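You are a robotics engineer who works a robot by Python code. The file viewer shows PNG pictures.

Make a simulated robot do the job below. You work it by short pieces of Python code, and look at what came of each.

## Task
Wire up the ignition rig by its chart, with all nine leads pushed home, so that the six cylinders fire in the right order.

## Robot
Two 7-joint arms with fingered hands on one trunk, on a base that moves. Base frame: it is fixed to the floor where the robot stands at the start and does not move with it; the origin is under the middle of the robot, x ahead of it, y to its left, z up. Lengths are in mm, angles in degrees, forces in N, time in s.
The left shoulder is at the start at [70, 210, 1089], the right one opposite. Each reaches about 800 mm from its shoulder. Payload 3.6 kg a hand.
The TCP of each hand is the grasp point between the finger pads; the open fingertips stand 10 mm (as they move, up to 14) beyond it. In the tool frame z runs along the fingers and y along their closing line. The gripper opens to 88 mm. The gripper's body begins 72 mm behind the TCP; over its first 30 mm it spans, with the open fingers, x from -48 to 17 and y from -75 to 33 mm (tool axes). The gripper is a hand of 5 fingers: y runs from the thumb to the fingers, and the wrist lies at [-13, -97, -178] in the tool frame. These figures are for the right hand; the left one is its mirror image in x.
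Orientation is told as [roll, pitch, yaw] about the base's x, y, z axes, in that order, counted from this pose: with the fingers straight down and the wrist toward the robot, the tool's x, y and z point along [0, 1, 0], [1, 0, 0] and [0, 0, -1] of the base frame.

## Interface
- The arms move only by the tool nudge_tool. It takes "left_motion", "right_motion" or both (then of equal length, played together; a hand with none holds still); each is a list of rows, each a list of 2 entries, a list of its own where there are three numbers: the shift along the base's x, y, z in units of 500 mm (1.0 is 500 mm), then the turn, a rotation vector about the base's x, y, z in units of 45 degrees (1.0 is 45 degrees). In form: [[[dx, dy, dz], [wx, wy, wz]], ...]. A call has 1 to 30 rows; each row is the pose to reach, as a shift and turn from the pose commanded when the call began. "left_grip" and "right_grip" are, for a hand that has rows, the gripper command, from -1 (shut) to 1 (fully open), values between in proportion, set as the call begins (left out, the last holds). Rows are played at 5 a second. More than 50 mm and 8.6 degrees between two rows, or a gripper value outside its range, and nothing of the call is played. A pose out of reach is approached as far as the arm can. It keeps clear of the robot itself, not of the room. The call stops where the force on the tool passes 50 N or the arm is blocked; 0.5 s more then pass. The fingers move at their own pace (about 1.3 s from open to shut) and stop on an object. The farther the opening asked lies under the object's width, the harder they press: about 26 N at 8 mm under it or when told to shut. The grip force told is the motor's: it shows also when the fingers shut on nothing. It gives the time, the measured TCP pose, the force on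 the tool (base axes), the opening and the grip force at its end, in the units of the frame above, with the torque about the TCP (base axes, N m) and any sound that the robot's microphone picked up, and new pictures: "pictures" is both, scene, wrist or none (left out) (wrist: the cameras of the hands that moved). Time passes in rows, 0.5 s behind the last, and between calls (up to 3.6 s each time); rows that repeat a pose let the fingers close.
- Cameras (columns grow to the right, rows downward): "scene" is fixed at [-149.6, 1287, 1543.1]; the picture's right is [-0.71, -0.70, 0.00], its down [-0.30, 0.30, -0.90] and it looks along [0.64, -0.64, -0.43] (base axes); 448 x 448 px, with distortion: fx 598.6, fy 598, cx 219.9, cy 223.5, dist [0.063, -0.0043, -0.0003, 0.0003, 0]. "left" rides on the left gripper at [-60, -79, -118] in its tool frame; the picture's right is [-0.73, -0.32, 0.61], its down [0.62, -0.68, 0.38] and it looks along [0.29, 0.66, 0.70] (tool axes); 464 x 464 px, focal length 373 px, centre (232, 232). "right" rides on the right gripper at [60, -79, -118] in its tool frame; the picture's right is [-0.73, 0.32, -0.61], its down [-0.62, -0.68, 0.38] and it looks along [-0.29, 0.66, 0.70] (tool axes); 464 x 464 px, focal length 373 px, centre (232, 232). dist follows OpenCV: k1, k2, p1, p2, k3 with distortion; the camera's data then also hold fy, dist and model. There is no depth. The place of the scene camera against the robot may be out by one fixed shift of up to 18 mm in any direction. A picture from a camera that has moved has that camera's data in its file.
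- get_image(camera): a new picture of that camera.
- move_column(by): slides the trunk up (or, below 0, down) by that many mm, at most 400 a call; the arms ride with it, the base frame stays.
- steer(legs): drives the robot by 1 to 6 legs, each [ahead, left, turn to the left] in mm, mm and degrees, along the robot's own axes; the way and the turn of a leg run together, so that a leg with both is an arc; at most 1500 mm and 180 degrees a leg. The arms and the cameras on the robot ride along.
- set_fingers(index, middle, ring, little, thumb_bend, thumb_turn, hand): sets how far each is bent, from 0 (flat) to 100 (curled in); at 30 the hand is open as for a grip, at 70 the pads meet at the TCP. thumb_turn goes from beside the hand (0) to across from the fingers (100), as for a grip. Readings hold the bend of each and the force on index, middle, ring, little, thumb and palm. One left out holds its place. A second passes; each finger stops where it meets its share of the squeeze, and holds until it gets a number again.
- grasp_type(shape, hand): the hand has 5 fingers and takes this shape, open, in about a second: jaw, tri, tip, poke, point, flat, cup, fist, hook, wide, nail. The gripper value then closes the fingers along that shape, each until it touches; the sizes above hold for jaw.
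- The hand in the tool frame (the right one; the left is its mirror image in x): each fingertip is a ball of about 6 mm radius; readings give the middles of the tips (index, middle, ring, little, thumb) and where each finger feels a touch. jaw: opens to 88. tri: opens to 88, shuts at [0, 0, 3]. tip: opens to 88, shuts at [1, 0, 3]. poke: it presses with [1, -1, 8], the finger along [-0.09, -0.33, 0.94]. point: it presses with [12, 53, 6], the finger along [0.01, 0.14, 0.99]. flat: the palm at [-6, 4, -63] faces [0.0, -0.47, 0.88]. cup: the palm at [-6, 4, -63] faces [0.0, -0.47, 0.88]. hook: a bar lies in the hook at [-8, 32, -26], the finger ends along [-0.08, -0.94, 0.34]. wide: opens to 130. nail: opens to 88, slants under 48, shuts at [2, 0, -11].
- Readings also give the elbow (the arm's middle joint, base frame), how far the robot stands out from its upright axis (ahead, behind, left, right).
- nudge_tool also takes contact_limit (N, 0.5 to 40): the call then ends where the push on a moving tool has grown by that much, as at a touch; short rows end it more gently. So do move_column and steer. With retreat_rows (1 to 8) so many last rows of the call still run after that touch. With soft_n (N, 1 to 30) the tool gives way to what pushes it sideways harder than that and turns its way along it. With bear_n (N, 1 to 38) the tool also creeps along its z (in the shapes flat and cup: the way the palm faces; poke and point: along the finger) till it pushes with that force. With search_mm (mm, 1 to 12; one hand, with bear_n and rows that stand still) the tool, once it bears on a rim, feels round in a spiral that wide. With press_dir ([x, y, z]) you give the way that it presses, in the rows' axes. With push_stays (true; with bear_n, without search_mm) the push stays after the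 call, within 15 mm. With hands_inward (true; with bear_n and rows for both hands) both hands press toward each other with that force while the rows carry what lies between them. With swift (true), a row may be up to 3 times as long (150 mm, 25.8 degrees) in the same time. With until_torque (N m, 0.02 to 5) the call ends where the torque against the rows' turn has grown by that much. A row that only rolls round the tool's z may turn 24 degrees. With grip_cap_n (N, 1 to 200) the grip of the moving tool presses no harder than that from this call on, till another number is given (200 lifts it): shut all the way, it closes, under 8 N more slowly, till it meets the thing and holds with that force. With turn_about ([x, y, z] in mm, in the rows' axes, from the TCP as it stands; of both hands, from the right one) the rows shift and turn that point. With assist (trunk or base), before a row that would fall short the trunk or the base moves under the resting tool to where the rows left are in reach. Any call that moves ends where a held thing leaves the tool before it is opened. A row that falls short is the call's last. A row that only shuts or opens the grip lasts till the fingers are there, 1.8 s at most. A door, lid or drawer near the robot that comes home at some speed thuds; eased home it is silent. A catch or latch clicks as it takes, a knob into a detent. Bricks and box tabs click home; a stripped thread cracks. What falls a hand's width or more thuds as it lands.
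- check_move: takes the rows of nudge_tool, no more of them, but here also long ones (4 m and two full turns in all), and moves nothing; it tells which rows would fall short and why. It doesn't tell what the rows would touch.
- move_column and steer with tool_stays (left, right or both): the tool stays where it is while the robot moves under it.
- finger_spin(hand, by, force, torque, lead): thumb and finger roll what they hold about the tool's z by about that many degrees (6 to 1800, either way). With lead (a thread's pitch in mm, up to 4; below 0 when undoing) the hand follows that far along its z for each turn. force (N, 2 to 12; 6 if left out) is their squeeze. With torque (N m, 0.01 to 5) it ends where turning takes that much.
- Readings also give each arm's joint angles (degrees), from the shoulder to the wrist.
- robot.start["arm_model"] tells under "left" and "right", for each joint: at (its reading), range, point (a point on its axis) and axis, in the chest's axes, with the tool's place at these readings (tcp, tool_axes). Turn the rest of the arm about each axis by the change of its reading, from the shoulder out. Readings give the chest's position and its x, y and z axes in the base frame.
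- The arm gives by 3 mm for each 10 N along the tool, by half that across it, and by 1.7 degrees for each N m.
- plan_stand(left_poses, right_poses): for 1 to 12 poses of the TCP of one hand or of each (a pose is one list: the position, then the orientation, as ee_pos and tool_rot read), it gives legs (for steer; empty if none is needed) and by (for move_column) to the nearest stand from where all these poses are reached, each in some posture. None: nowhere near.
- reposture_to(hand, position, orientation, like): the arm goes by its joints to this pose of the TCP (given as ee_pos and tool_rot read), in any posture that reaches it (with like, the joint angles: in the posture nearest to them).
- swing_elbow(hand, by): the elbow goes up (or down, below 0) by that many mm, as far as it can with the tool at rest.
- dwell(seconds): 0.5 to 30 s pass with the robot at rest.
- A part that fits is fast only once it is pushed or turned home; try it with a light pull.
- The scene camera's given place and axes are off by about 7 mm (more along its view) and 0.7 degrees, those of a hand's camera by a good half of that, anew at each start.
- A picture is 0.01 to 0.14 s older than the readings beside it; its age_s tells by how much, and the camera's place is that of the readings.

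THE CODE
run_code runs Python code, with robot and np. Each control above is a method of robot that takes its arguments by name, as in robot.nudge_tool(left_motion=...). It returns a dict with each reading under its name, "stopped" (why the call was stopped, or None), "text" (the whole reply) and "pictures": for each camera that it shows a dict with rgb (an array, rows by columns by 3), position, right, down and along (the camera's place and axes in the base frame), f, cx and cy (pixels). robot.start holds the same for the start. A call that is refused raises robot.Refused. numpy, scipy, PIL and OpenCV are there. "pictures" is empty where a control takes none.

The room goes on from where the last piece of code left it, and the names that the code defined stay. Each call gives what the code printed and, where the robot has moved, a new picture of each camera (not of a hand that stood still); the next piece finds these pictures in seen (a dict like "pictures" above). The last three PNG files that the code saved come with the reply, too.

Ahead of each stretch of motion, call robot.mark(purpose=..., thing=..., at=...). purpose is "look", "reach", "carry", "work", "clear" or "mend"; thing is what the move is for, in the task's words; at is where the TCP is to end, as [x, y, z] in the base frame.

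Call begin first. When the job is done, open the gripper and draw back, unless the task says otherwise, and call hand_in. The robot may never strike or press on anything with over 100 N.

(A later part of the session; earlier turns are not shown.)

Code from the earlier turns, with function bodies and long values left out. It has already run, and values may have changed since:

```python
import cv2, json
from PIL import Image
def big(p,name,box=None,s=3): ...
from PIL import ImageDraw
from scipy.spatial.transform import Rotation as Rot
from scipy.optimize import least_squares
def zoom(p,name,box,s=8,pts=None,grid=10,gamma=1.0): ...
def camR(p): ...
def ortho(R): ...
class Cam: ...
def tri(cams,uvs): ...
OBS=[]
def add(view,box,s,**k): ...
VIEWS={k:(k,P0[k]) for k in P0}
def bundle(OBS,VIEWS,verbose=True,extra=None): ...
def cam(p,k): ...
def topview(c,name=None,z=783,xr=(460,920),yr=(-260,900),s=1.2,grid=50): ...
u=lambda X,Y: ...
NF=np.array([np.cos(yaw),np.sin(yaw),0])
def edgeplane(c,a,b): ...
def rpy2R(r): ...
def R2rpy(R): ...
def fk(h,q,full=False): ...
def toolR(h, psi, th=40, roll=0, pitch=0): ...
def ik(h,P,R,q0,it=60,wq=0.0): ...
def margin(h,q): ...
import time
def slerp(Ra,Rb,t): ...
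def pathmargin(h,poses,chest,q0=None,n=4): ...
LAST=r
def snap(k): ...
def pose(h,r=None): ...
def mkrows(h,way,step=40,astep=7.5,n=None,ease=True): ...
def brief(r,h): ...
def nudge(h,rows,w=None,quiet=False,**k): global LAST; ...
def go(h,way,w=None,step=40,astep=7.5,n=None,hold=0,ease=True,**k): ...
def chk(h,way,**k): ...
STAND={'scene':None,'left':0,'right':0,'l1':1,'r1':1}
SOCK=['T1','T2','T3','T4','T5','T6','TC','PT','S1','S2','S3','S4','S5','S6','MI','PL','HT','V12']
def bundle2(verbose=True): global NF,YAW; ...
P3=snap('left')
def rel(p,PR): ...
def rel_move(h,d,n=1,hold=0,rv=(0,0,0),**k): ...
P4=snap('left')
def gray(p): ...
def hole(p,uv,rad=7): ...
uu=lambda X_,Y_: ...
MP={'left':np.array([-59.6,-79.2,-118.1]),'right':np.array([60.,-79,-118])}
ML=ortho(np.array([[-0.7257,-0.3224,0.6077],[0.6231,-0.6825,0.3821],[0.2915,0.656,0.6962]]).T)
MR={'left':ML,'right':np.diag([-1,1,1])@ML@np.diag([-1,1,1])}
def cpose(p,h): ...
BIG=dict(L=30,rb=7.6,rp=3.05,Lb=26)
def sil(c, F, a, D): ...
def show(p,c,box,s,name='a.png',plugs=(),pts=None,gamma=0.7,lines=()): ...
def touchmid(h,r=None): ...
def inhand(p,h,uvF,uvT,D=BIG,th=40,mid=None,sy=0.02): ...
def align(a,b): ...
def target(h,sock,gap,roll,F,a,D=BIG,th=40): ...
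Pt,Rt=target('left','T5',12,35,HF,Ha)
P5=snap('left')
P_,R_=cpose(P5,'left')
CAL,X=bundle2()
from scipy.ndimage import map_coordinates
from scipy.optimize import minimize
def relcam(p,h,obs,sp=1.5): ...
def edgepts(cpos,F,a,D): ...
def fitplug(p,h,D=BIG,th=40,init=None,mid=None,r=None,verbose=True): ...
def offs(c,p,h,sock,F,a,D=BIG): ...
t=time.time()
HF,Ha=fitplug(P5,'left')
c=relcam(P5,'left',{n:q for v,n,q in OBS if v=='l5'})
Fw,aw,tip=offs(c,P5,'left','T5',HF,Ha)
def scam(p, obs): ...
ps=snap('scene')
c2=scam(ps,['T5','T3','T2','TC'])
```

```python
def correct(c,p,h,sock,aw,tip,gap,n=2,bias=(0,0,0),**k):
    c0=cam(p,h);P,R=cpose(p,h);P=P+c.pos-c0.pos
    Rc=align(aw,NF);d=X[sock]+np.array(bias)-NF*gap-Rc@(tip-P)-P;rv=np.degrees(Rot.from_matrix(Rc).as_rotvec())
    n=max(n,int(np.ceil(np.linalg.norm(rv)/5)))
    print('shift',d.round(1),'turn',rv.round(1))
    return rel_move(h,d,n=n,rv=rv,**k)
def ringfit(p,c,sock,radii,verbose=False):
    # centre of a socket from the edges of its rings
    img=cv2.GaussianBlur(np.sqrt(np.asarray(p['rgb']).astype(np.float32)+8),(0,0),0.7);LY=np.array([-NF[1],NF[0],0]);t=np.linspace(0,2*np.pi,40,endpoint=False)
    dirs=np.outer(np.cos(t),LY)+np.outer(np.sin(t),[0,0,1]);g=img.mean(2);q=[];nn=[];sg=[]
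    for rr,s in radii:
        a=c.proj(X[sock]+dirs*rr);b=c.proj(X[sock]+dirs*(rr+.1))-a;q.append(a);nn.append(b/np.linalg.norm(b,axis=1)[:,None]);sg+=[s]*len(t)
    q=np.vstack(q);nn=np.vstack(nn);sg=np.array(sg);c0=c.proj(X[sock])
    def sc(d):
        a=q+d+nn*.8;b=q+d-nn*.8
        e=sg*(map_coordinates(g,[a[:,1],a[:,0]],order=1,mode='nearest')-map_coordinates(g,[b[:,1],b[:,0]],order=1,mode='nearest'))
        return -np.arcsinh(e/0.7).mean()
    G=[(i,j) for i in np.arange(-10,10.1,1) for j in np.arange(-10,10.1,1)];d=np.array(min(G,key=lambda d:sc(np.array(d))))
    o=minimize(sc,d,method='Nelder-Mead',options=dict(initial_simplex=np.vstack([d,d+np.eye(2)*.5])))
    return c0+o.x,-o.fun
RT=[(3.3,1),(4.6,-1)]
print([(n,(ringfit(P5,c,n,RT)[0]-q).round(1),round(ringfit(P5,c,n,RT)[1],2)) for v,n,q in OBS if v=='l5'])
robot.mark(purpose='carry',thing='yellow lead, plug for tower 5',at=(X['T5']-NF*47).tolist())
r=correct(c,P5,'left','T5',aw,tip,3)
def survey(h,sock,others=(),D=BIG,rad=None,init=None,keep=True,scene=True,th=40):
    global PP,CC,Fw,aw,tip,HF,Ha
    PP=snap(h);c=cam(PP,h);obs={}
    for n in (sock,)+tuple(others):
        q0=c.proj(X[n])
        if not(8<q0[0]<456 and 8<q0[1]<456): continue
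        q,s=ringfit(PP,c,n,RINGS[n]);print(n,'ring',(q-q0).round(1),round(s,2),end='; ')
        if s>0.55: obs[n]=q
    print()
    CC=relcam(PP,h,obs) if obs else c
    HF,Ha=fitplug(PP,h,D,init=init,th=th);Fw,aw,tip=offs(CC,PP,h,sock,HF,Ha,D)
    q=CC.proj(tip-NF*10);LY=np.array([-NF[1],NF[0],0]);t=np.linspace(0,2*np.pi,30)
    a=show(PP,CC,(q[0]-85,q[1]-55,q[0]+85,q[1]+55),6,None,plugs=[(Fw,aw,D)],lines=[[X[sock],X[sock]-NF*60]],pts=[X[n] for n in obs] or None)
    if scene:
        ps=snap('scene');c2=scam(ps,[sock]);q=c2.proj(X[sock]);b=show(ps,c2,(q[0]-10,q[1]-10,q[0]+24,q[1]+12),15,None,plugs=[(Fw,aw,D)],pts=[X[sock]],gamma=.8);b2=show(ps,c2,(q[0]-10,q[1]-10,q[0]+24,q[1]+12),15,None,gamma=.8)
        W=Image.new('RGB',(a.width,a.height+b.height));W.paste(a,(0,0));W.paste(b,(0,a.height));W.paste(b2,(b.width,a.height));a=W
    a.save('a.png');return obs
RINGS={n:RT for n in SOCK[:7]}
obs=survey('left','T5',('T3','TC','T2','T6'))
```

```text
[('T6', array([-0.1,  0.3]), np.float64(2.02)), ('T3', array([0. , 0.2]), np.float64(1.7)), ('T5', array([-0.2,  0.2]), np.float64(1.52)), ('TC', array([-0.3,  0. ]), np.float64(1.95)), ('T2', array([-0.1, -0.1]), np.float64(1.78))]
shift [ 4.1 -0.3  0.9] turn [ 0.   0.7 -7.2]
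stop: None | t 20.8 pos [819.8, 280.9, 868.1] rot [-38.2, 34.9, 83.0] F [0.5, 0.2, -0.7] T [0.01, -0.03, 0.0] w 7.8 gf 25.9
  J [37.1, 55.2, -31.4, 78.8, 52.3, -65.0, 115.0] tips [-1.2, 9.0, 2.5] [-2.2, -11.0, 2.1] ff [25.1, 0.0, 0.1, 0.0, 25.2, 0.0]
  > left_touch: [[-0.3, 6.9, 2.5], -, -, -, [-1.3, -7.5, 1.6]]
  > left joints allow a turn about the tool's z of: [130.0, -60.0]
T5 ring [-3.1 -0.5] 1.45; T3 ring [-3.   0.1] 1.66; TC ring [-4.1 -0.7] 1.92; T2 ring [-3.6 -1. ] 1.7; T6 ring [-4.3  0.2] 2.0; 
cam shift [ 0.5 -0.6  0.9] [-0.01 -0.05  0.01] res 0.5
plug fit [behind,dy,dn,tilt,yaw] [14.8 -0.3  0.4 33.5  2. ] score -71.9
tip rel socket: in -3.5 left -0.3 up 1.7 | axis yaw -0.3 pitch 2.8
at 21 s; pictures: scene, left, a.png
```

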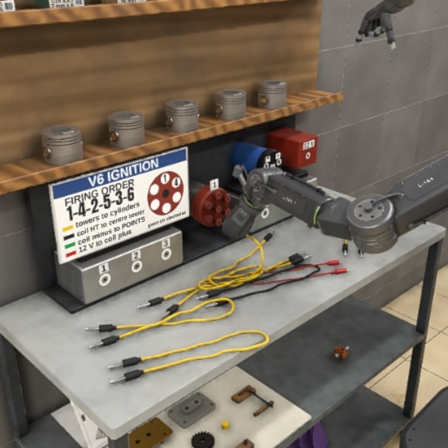

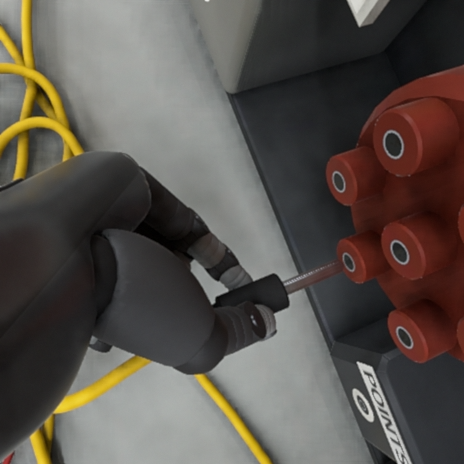

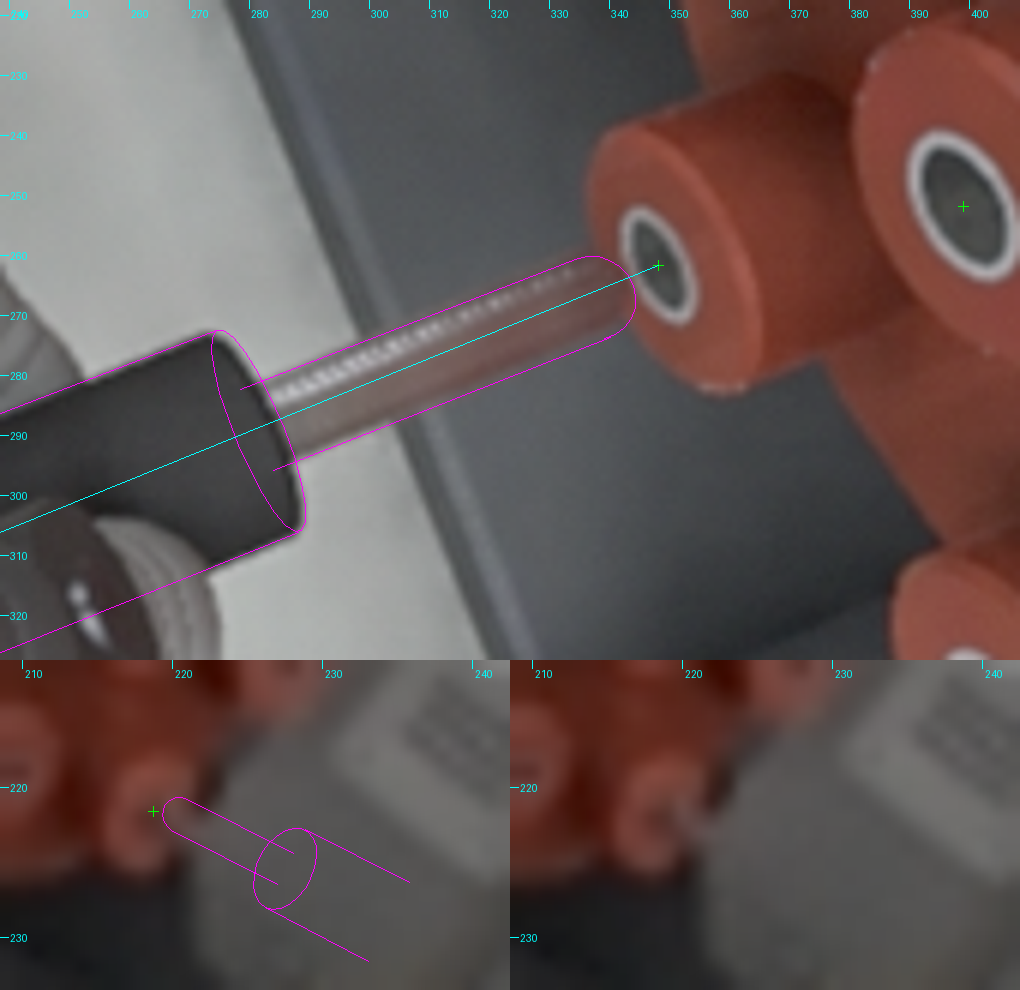

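```python
robot.mark(purpose='work',thing='yellow lead, push plug into tower 5',at=(X['T5']-NF*14).tolist())
Pa=pose('left')[0]
r=rel_move('left',NF*14+[0,0,-0.5],n=6,contact_limit=5)
print('went',(pose('left')[0]-Pa)@NF)
PP=snap('left');zoom(PP,'a.png',(200,200,400,350),s=6,gamma=.7)
```

```text
stop: stopped in row 6 (left hand): the force on the tool changed by as much as was asked; the commanded pose now lies on the row's line, as far along as the tool got | t 22.7 pos [827.2, 282.5, 867.9] rot [-37.5, 34.7, 83.5] F [-2.5, 0.4, -0.4] T [-0.01, 0.0, 0.0] w 7.0 gf 26.0
  J [39.2, 53.5, -32.0, 76.0, 51.6, -65.7, 113.7] tips [-1.2, 9.0, 2.5] [3.6, -10.9, 2.4] ff [25.7, 0.0, 0.0, 0.0, 26.2, 0.0]
  > left_touch: [[-0.2, 6.4, 3.1], -, -, -, [2.2, -7.8, 1.6]]
  > left joints allow a turn about the tool's z of: [70.0, -50.0]
  > stopped in row 6 (left hand): the force on the tool changed by as much as was asked; the commanded pose now lies on the row's line, as far along as the tool got
went 7.324830510319144
at 23 s; pictures: scene, left, a.png
```

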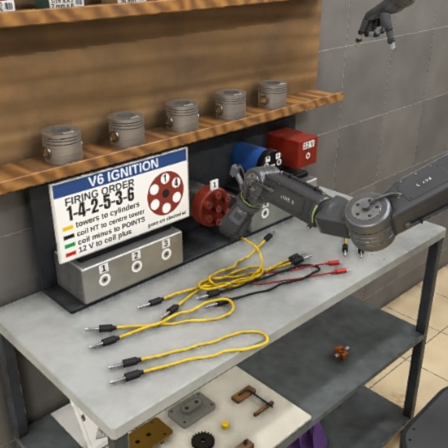

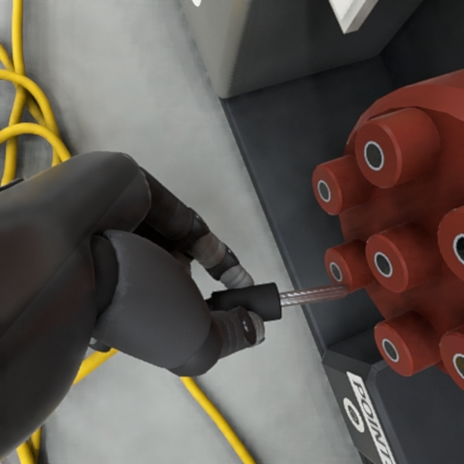

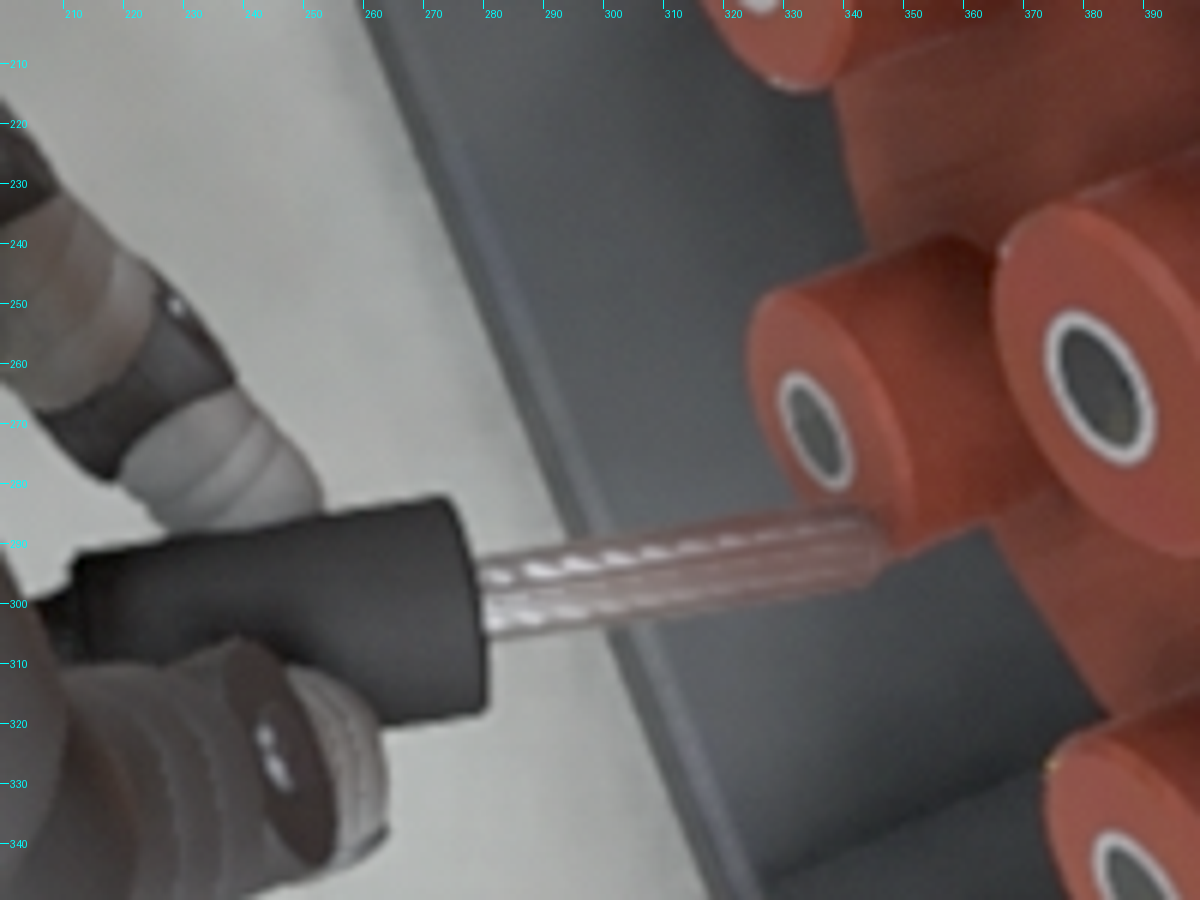

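```python
obs=survey('left','T5',('T3','TC','T2','T6'),scene=False)
def lookpose(h,campos,tgt,uv=None,roll=0):
    # tool pose whose camera stands at campos and sees tgt in the free part of its picture
    uv=uv or ((130,215) if h=='right' else (334,215))
    d=MR[h]@np.array([(uv[0]-232)/373.4,(uv[1]-232)/373.4,1]);d/=np.linalg.norm(d)
    w=np.array(tgt,float)-campos;w/=np.linalg.norm(w);sg=1 if h=='right' else -1
    def fr(f,up):
        s=np.cross(f,up);s/=np.linalg.norm(s);return np.array([f,s,np.cross(s,f)]).T
    R=fr(w,np.array([0,0,1.]))@fr(d,np.array([sg,0,0.])).T
    R=Rot.from_rotvec(w*np.radians(roll)*-sg).as_matrix()@R
    return np.array(campos,float)-R@MP[h],R
print(LAST['right_joint angles'],LAST['left_elbow'])
chest=np.array(LAST['chest position'])
for roll in (0,30,60):
    Po,Ro=lookpose('right',np.array([700,-110,970.]),X['T5'],roll=roll)
    print(roll,Po.round(),R2rpy(Ro).round(),'wrist',(Po+Ro@[-13,-97,-178]).round())
    print(pathmargin('right',[pose('right'),(Po,Ro)],chest,q0=LAST['right_joint angles'],n=10))
    chk('right',[([660,-100,1080],slerp(pose('right')[1],Ro,0.6)),(Po,Ro)],step=45)
```

```text
T5 ring [-5.4  0.5] 1.28; T3 ring [-5.7  1. ] 1.56; TC ring [-7.1  0.4] 1.91; T2 ring [-6.3  0.3] 1.6; T6 ring [-7.7  1. ] 1.98; 
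cam shift [ 1.8 -0.8  0.8] [ 0.03 -0.07  0.03] res 0.8
plug fit [behind,dy,dn,tilt,yaw] [ 13.1  -0.1  -0.1  39.8 -10.6] score -68.1
tip rel socket: in -0.1 left -9.5 up 1.6 | axis yaw -14.1 pitch 4.3
[149.3, 1.8, -108.1, 73.4, -63.4, 81.0, -114.1] [417.1, 297.1, 1024.3]
0 [749.  10. 887.] [82.  6. 11.] wrist [ 690. -183.  908.]
[(np.float64(1.2984050623175705), array([ 150.,    1., -110.,   72.,  -61.,   80., -115.])), (np.float64(37.37521446971207), array([  67.,   14., -103.,   73., -107.,  -14.,  -91.]))]
every row is in reach
right fingertips at the last pose, as now bent (base frame): [[795.0, 21.0, 882.0], [752.0, -30.0, 885.0], [750.0, -40.0, 873.0], [749.0, -47.0, 864.0], [698.0, 1.0, 892.0]]
30 [773.   1. 892.] [ 64. -17.  20.] wrist [ 724. -193.  928.]
[(np.float64(1.2984050623175705), array([ 150.,    1., -110.,   72.,  -61.,   80., -115.])), (np.float64(34.688021430202426), array([  75.,   12., -112.,   67., -117.,  -20., -100.]))]
every row is in reach
right fingertips at the last pose, as now bent (base frame): [[815.0, 18.0, 906.0], [779.0, -38.0, 901.0], [783.0, -50.0, 892.0], [788.0, -58.0, 886.0], [727.0, -16.0, 877.0]]
60 [793.  -3. 908.] [ 38. -35.  39.] wrist [ 747. -194.  962.]
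[(np.float64(1.2984050623175705), array([ 150.,    1., -110.,   72.,  -61.,   80., -115.])), (np.float64(31.66952004929132), array([  81.,   10., -115.,   64., -124.,  -22., -116.]))]
every row is in reach
right fingertips at the last pose, as now bent (base frame): [[823.0, 22.0, 936.0], [797.0, -39.0, 928.0], [805.0, -51.0, 925.0], [813.0, -60.0, 923.0], [760.0, -29.0, 879.0]]
at 23 s; pictures: scene, a.png
```

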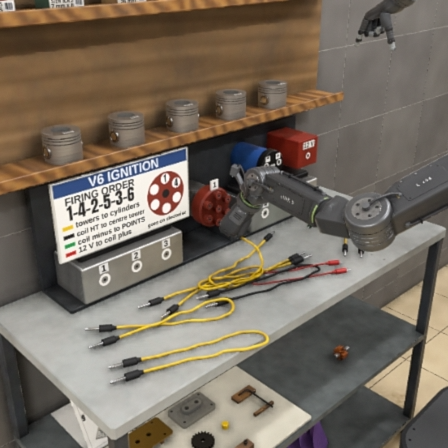

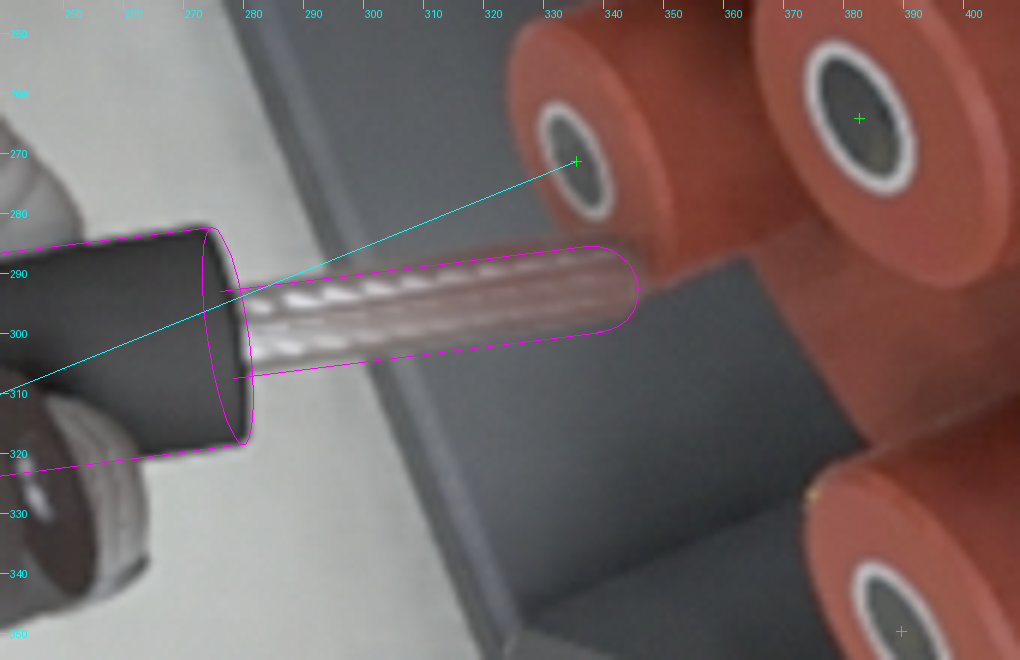

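```python
def both(rl,rr,wl=None,wr=None,**k):
    global LAST
    n=max(len(rl),len(rr));rl=rl+[rl[-1]]*(n-len(rl));rr=rr+[rr[-1]]*(n-len(rr));a={}
    if wl is not None: a['left_grip']=float(np.clip(wl/44-1,-1,1))
    if wr is not None: a['right_grip']=float(np.clip(wr/44-1,-1,1))
    LAST=robot.nudge_tool(left_motion=rl,right_motion=rr,**a,**k);brief(LAST,'left');brief(LAST,'right');return LAST
def lin(d,n=1,rv=(0,0,0)): return [[(np.array(d,float)*(i+1)/n/500).tolist(),(np.array(rv,float)*(i+1)/n/45).tolist()] for i in range(n)]
Po,Ro=lookpose('right',np.array([700,-110,965.]),X['T5'],roll=0)
robot.mark(purpose='mend',thing='yellow lead, plug for tower 5 (back off, side view)',at=(pose('left')[0]-NF*8).tolist())
r=both(lin(-NF*9,3),mkrows('right',[([660,-100,1080],slerp(pose('right')[1],Ro,0.6)),(Po,Ro)],step=45),wr=30)
obs=survey('left','T5',('T3','TC','T2','T6'),scene=False)
PO=snap('right');co=cam(PO,'right');q=co.proj(X['T5'])
show(PO,co,(q[0]-80,q[1]-70,q[0]+60,q[1]+50),8,'b.png',plugs=[(Fw,aw,BIG)],pts=[X[n] for n in SOCK[:8]])
```

```text
stop: None | t 26.8 pos [820.7, 281.9, 866.8] rot [-37.7, 34.7, 83.4] F [-0.3, -0.2, 0.0] T [-0.02, 0.04, -0.01] w 7.5 gf 25.7
  J [37.3, 55.0, -31.3, 78.7, 52.0, -65.6, 114.9] tips [-1.0, 10.3, 3.6] [-0.3, -11.4, 2.1] ff [26.0, 0.0, 0.0, 0.0, 26.4, 0.0]
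  > left_touch: [[-0.9, 6.6, 3.0], -, -, -, [-0.5, -7.6, 2.0]]
  > left joints allow a turn about the tool's z of: [130.0, -60.0]
  > right joints allow a turn about the tool's z of: [40.0, -50.0]
stop: None | t 26.8 pos [748.3, 9.4, 886.2] rot [82.4, 5.4, 11.1] F [-0.3, 0.2, -0.1] T [-0.01, 0.01, -0.02] w 29.8 gf 0.1
  J [58.5, 15.9, -89.8, 73.6, -138.6, -7.5, -69.6] tips [0.3, 21.9, 4.1] [-0.7, -21.7, 1.7] ff [0.0, 0.0, 0.1, 0.0, 0.0, 0.0]
  > left_touch: [[-0.9, 6.6, 3.0], -, -, -, [-0.5, -7.6, 2.0]]
  > left joints allow a turn about the tool's z of: [130.0, -60.0]
  > right joints allow a turn about the tool's z of: [40.0, -50.0]
T5 ring [-0.4 -0. ] 1.51; T3 ring [-0.2  0.7] 1.69; TC ring [-1.  -0.2] 1.96; T2 ring [-0.6 -0.6] 1.76; T6 ring [-1.   0.9] 2.05; 
cam shift [-0.4 -0.1  1. ] [ 0.05 -0.01 -0.01] res 0.6
plug fit [behind,dy,dn,tilt,yaw] [14.1 -0.2 -0.2 32.6  0.7] score -74.0
tip rel socket: in -3.9 left 0.0 up 2.3 | axis yaw -0.8 pitch 3.9
at 28 s; pictures: scene, right, left, a.png, b.png
```

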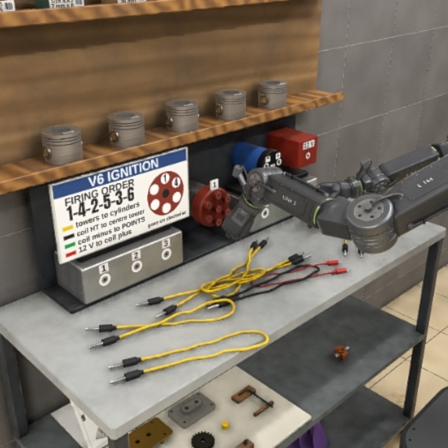

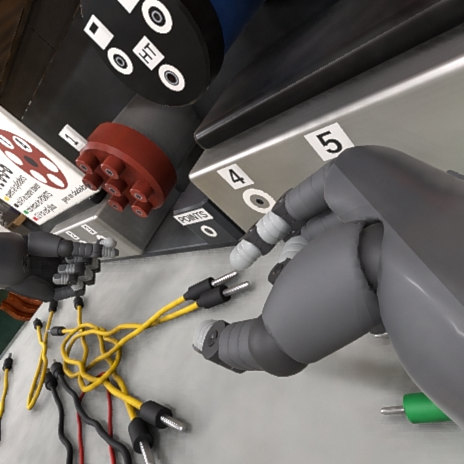

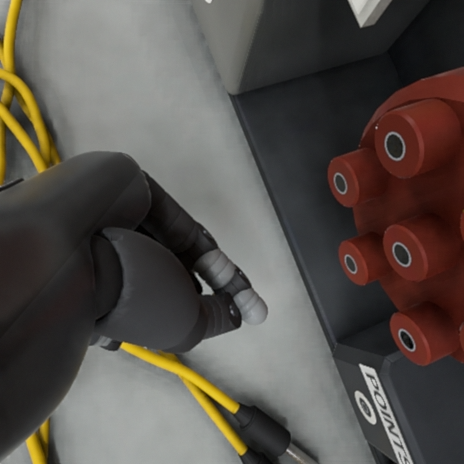

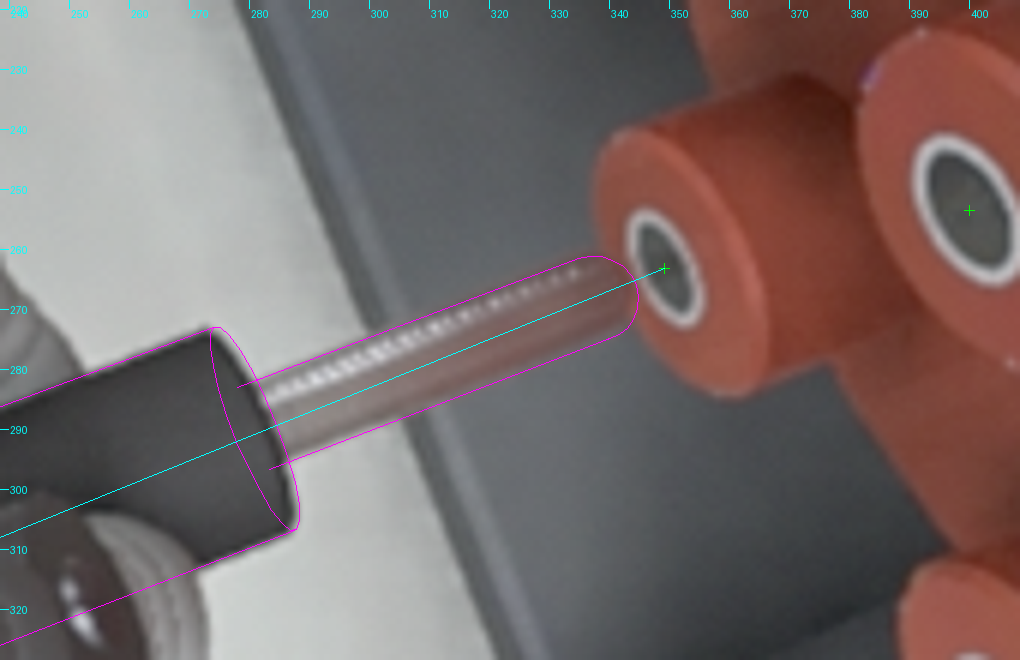

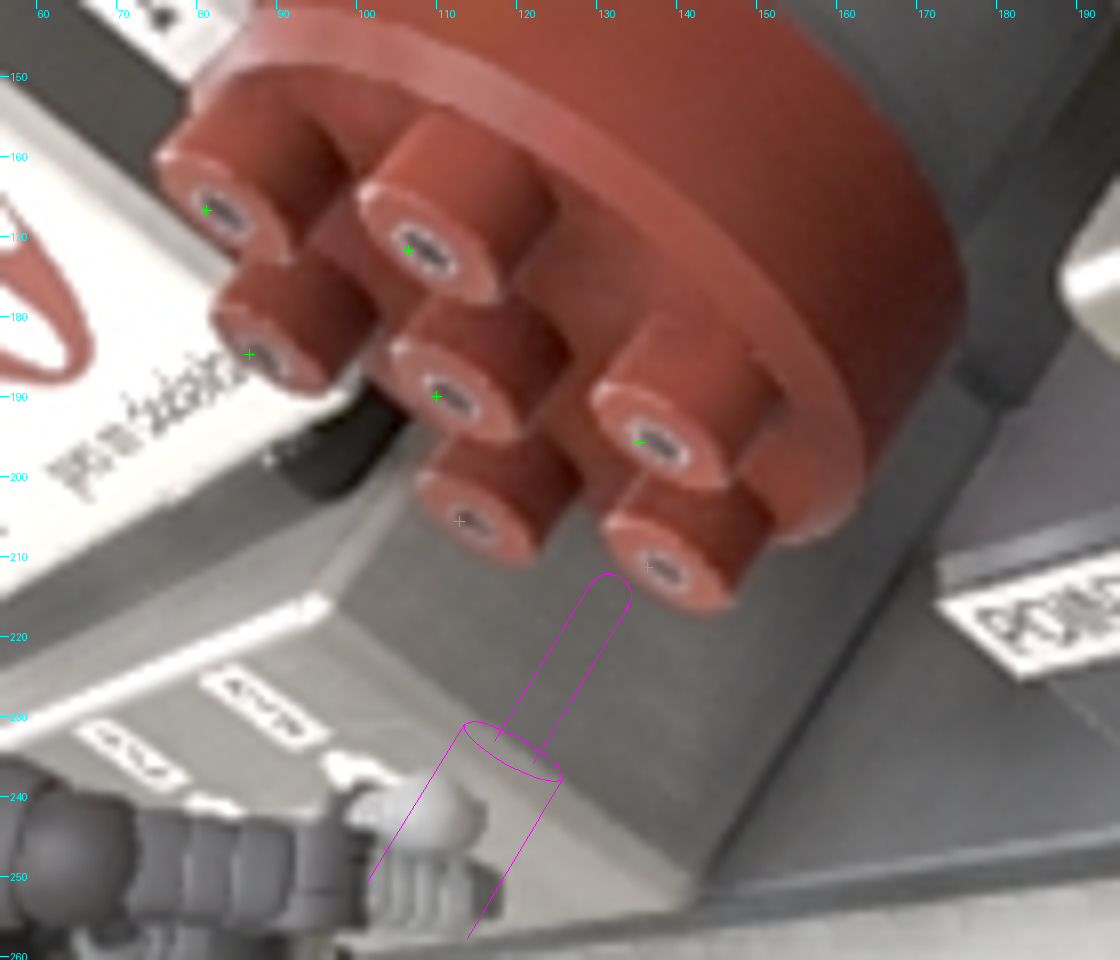

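```python
LAST=robot.dwell(seconds=0.5);print(LAST['text'])
PO=snap('right');PL_=snap('left');ps=snap('scene')
zoom(PO,'a.png',(0,200,290,464),s=4.5,gamma=.7)
zoom(PL_,'b.png',(80,180,340,464),s=4,gamma=.6)
topview(cam(ps,'scene'),'c.png',z=786,xr=(520,900),yr=(-100,650),s=1.8)
```

```text
time_s: 28.4
left_ee_pos: [820.6, 282.1, 866.7]
left_tool_rot: [-37.7, 34.8, 83.4]
left_wrist_force: [0.1, -0.7, -0.6]
left_mean force: [0.05, 0.08, -0.27]
left_wrist_torque: [0.0, 0.01, 0.0]
left_gripper_width: 0.0
left_gripper_force: 21.2
left_shape: tip
left_bend: [73.0, 93.0, 95.0, 96.0, 71.0, 100.0]
left_finger forces: [0.0, 0.1, 0.0, 0.1, 0.0, 0.0]
left_fingertips: [[-3.4, -5.4, -0.5], [7.8, -2.3, -40.0], [21.0, -6.5, -44.9], [30.2, -6.7, -52.4], [6.2, 1.4, -1.8]]
left_joint angles: [37.3, 55.0, -31.3, 78.7, 52.0, -65.6, 114.9]
left_elbow: [404.8, 302.8, 1025.2]
right_ee_pos: [748.3, 9.5, 886.2]
right_tool_rot: [82.4, 5.4, 11.1]
right_wrist_force: [0.0, 0.3, 0.6]
right_mean force: [-0.05, -0.22, -0.12]
right_wrist_torque: [-0.03, 0.0, 0.01]
right_gripper_width: 29.8
right_gripper_force: 0.0
right_shape: tip
right_bend: [55.0, 93.0, 95.0, 96.0, 54.0, 100.0]
right_finger forces: [0.1, 0.0, 0.0, 0.0, 0.1, 0.1]
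right_fingertips: [[0.3, 21.9, 4.1], [-7.0, -3.3, -39.2], [-21.5, -5.7, -46.5], [-30.9, -7.5, -52.1], [-0.7, -21.7, 1.7]]
right_joint angles: [58.6, 15.9, -89.9, 73.6, -138.6, -7.5, -69.6]
right_elbow: [531.3, -415.8, 1002.4]
trunk travel left (down, up): [-695.0, 245.0]
robot x, y, heading: [208.0, -152.5, 0.2]
stands out: [628.0, 267.0, 527.0, 329.0]
chest position: [206.6, -148.9, 1158.2]
chest axes: [[1.0, 0.0016, -0.003], [-0.0016, 1.0, -0.0014], [0.003, 0.0014, 1.0]]
at 29 s; pictures: scene, a.png, b.png, c.png
```

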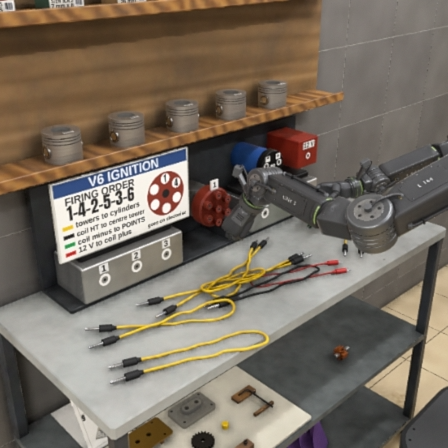

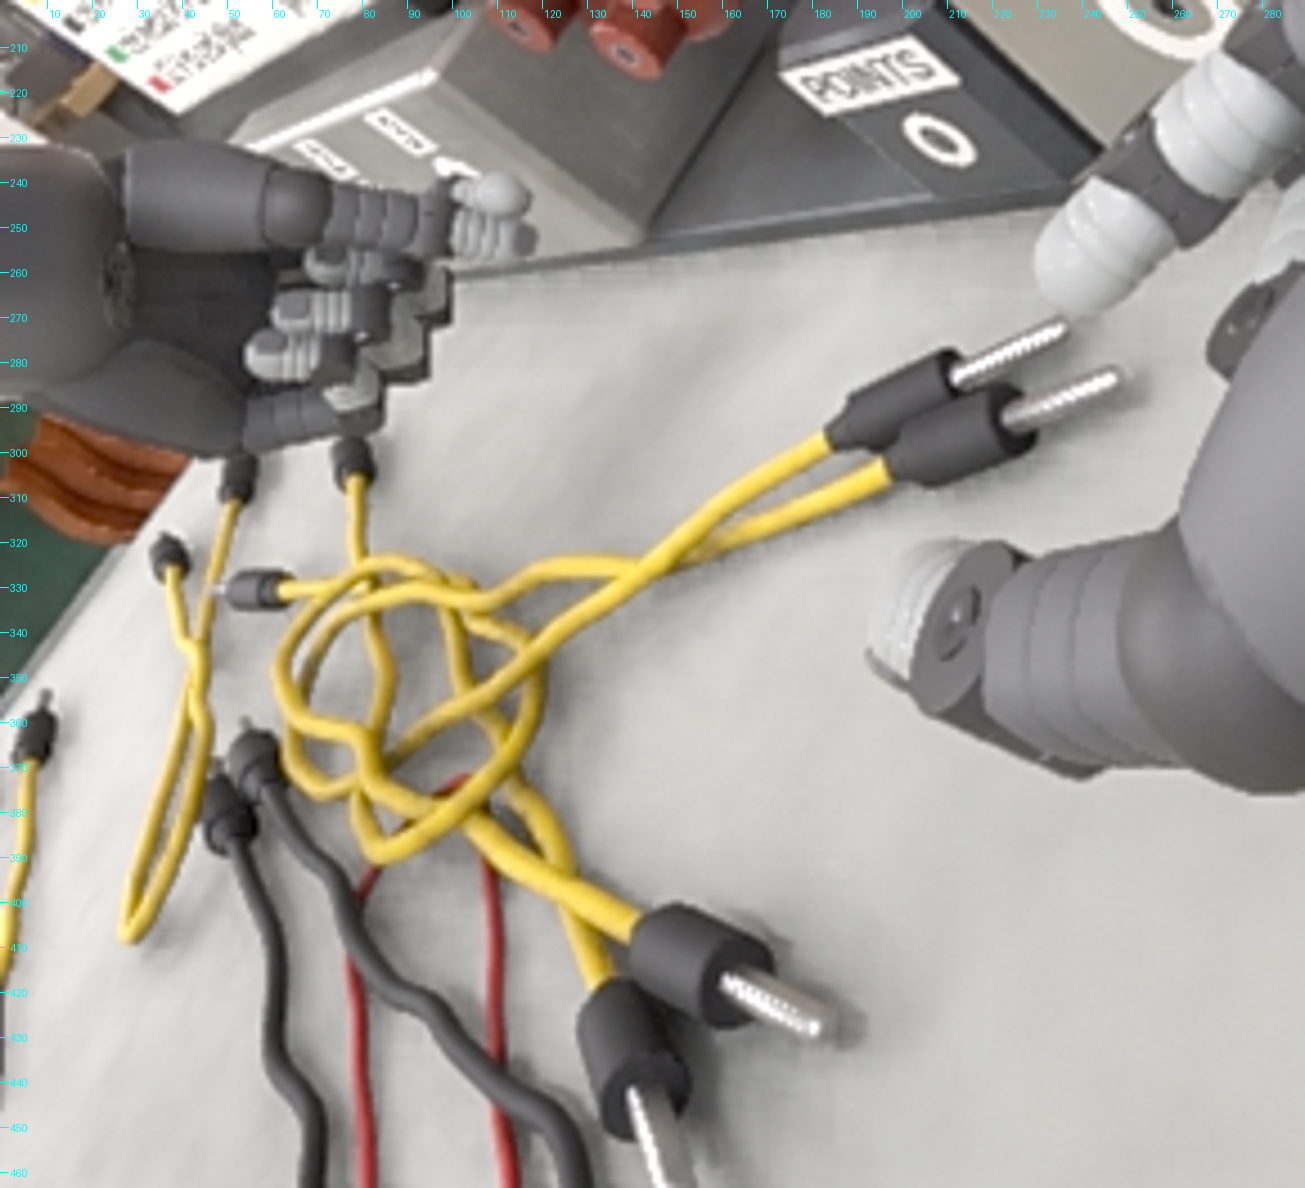

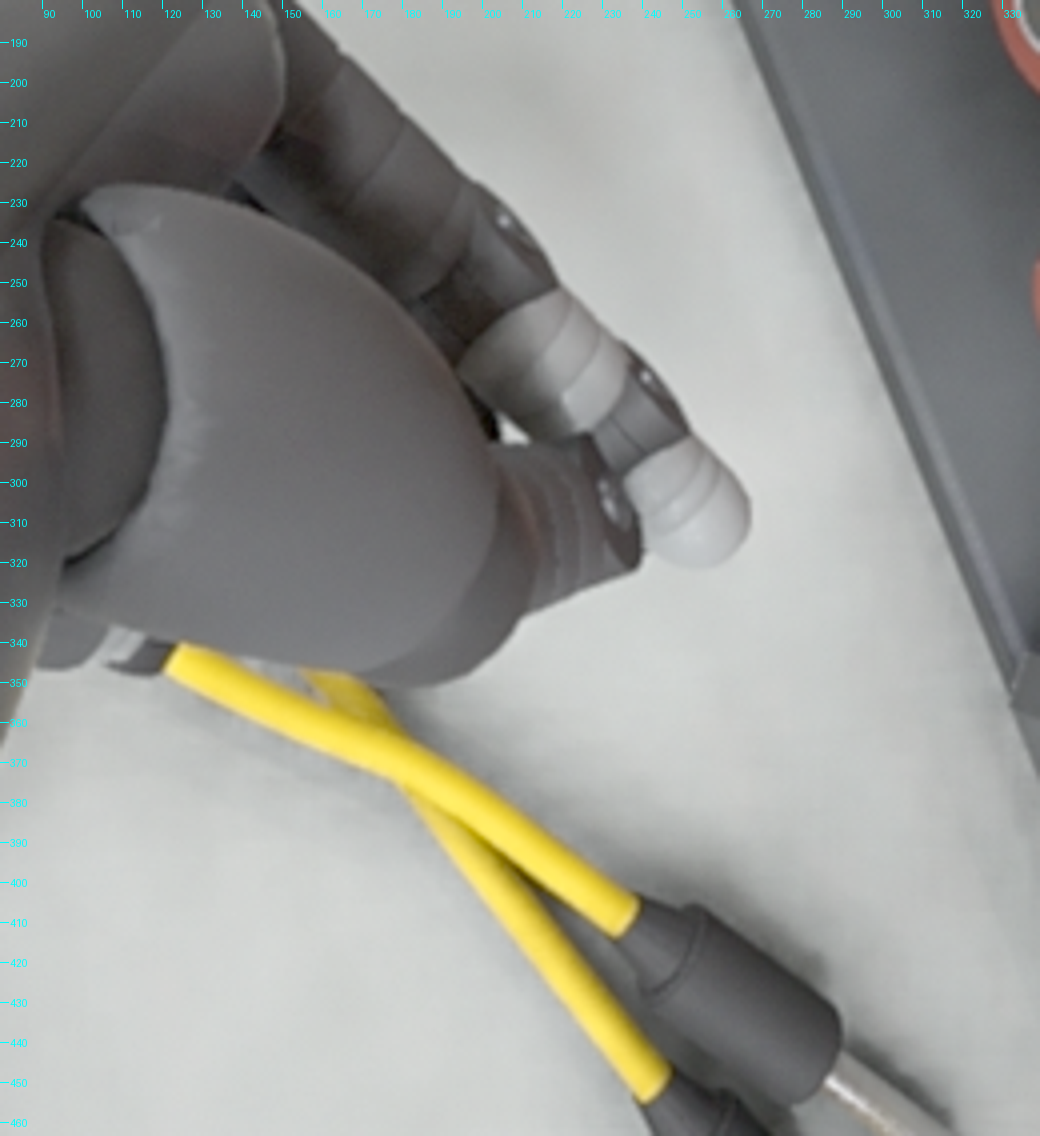

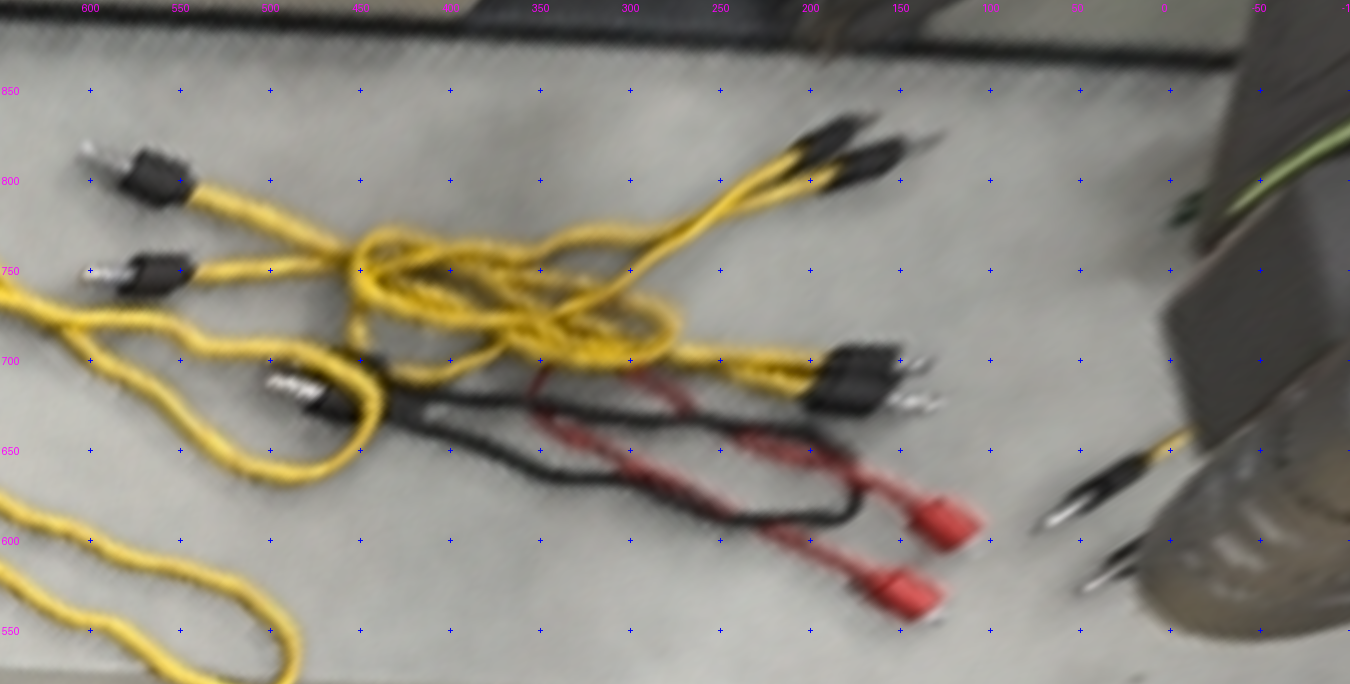

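```python
def faceview(p,c,sock,half=20,s=10):
    LY=np.array([-NF[1],NF[0],0]);t=np.arange(-half,half,1/s)+.5/s
    G=X[sock]-t[None,:,None]*LY-t[:,None,None]*np.array([0,0,1.]);uv=c.proj(G).astype(np.float32)
    return cv2.remap(np.asarray(p['rgb']).astype(np.uint8),uv[...,0],uv[...,1],cv2.INTER_CUBIC)
def prof(im,s=10):
    n=im.shape[0];yy,xx=np.mgrid[:n,:n];rr=np.hypot(xx-n/2+.5,yy-n/2+.5)/s;g=im.mean(2)
    return [int(np.median(g[(rr>=a)&(rr<a+.5)])) for a in np.arange(0,18,.5)]
c3=relcam(P3,'left',{n:q for v,n,q in OBS if v=='l3' and n in SOCK});co=cam(PO,'right')
ims=[faceview(P3,c3,'S4'),faceview(P3,c3,'PT'),faceview(P5,relcam(P5,'left',{n:q for v,n,q in OBS if v=='l5'}),'TC')]
for im in ims: print(prof(im))
ims2=[faceview(PO,co,n) for n in('MI','HT','PL')]
Image.fromarray(np.vstack([np.hstack(ims),np.hstack(ims2)])).save('a.png')
```

```text
cam shift [-0.  -0.   0.4] [ 0.01 -0.01 -0.01] res 0.3
cam shift [-0.   0.7 -0. ] [ 0.01  0.01 -0.01] res 0.3
[26, 26, 26, 26, 26, 23, 53, 113, 123, 103, 99, 100, 100, 100, 99, 96, 99, 144, 194, 198, 196, 195, 196, 197, 197, 197, 196, 197, 200, 184, 126, 98, 98, 99, 99, 99]
[36, 33, 32, 58, 115, 128, 79, 47, 42, 57, 130, 192, 199, 194, 192, 194, 197, 176, 99, 60, 48, 50, 50, 50, 50, 50, 50, 50, 50, 50, 49, 49, 49, 49, 49, 49]
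[43, 43, 43, 42, 41, 38, 55, 121, 126, 71, 55, 56, 56, 56, 56, 56, 56, 56, 55, 56, 51, 42, 37, 36, 36, 35, 35, 34, 34, 34, 34, 34, 33, 33, 34, 33]
at 29 s; pictures: a.png
```

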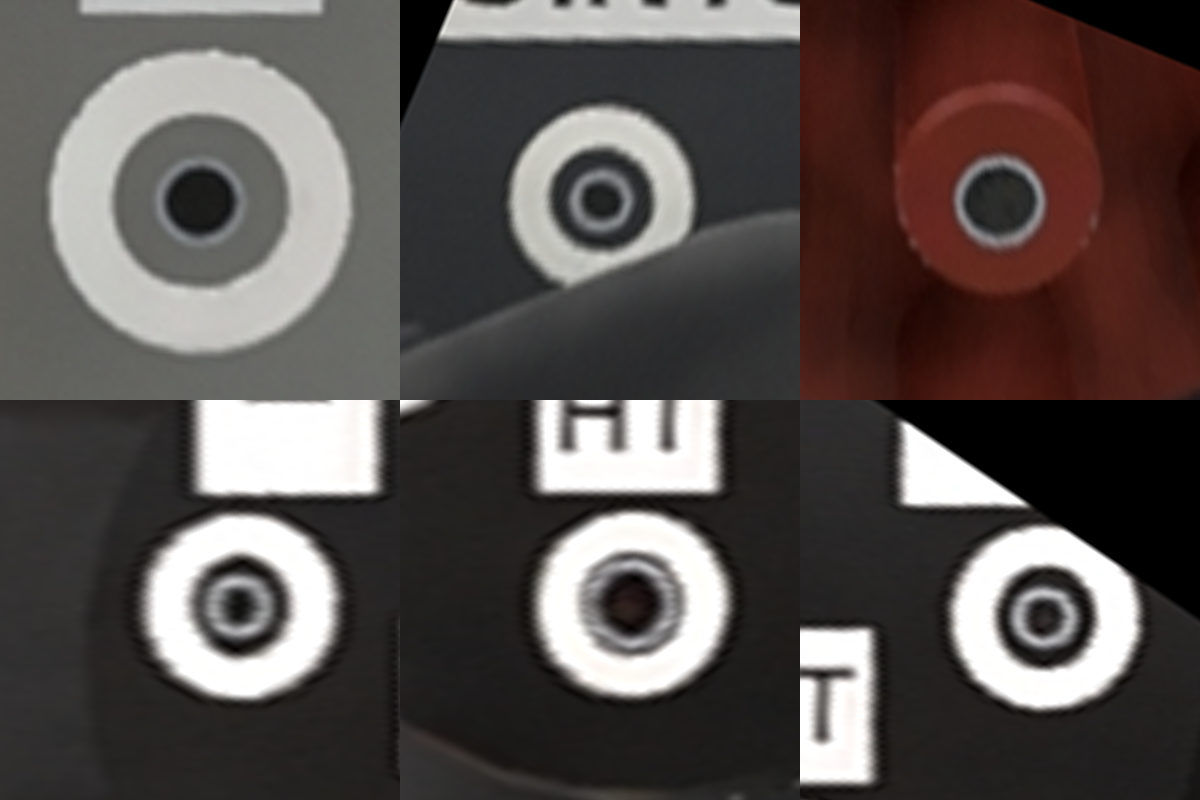

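```python
for n in SOCK:
    RINGS[n]=[(3.45,1),(4.6,-1)] if n[0]=='T' else [(3.45,1),(8.7,1),(15.1,-1)] if n[0]=='S' else [(5.15,1),(9.25,-1)]
VIEWS['r2']=('right',PO);STAND['r2']=1
add('r2',(56,141),8,T1=(222,212),T4=(425,249),T6=(260,359),TC=(452,399),T2=(656,442),T3=(474,521),T5=(664,570))
for n in('MI','HT','PL','PT','S4'):
    q,s=ringfit(PO,co,n,RINGS[n]);print(n,(q-co.proj(X[n])).round(1),s)
    if s>0.8: OBS.append(('r2',n,q))
VIEWS['l6']=('left',PP);STAND['l6']=1
for n,q in obs.items(): OBS.append(('l6',n,q))
CAL,X=bundle2()
co=cam(PO,'right');cl=cam(PL_,'left')
ua=lambda X_,Y_:np.array([0+X_/4.5-.5,200+Y_/4.5-.5]);ub=lambda X_,Y_:np.array([80+X_/4-.5,180+Y_/4-.5])
print('D2 rear',tri([co,cl],[ua(828,443),ub(630,914)]).round(1),'D1 rear',tri([co,cl],[ua(890,470),ub(656,1086)]).round(1))
print('D2 front',tri([co,cl],[ua(955,378),ub(818,1063)]).round(1))
for z in (789,):
  print([co.onz(ua(*q),z).round(1) for q in [(828,443),(955,378),(1068,324),(890,470),(1008,417),(1122,374)]])
  print([cl.onz(ub(*q),z).round(1) for q in [(630,914),(818,1063),(656,1086)]])
ims=[topview(c,None,z=789,xr=(660,880),yr=(90,330),s=2.8,grid=20) for c in(co,cl)]
W=Image.new('RGB',(ims[0].width*2,ims[0].height));W.paste(ims[0],(0,0));W.paste(ims[1],(ims[0].width,0));W.save('a.png')
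```

```text
MI [ 3.1 -2.1] 2.6193109783546724
HT [ 3.  -1.8] 2.401439303457489
PL [ 6.3 -1.8] 2.5603477265956576
PT [ 2.6 -0.2] 2.235488622282552
S4 [ 3.9 -0.4] 1.8550936512870977
{'scene': ([-16.3, 5.6, -1.3], [0.22, 0.02, 0.39]), 'left': ([-1.7, -0.2, -2.6], [-0.13, -0.15, -0.0]), 'right': ([-2.5, 4.4, -8.4], [-0.28, -0.31, -0.44])} rms 0.4900589939356406 yaw -2.3836629772644167
stands [2.076e-01 7.907e-01 1.000e-04]
{'T1': [871.1, 278.5, 943.6], 'T2': [869.7, 245.6, 886.6], 'T3': [872.4, 311.4, 886.7], 'T4': [869.7, 245.5, 924.6], 'T5': [871.1, 278.5, 867.6], 'T6': [872.3, 311.2, 924.7], 'TC': [871.0, 278.4, 905.6], 'PT': [868.0, 198.6, 816.6], 'S1': [886.2, 637.8, 838.4], 'S2': [882.4, 547.9, 838.5], 'S3': [878.7, 458.0, 838.5], 'S4': [863.8, 98.7, 838.5], 'S5': [859.9, 9.0, 838.5], 'S6': [856.3, -80.5, 838.5], 'MI': [863.9, 99.6, 979.9], 'PL': [861.7, 47.6, 979.8], 'HT': [862.9, 73.5, 951.9], 'V12': [856.1, -80.2, 968.3]}
D2 rear [803.1 221.8 792.2] D1 rear [797.8 197.1 788.4]
D2 front [821.  189.2 788.9]
[array([803.6, 227.8, 789. ]), array([820.1, 189. , 789. ]), array([832.2, 157.3, 789. ]), array([796.6, 196.2, 789. ]), array([809.5, 162.7, 789. ]), array([818.7, 132.4, 789. ])]
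[array([804.6, 220.3, 789. ]), array([821.7, 188.9, 789. ]), array([798.6, 197.1, 789. ])]
at 29 s; pictures: a.png
```

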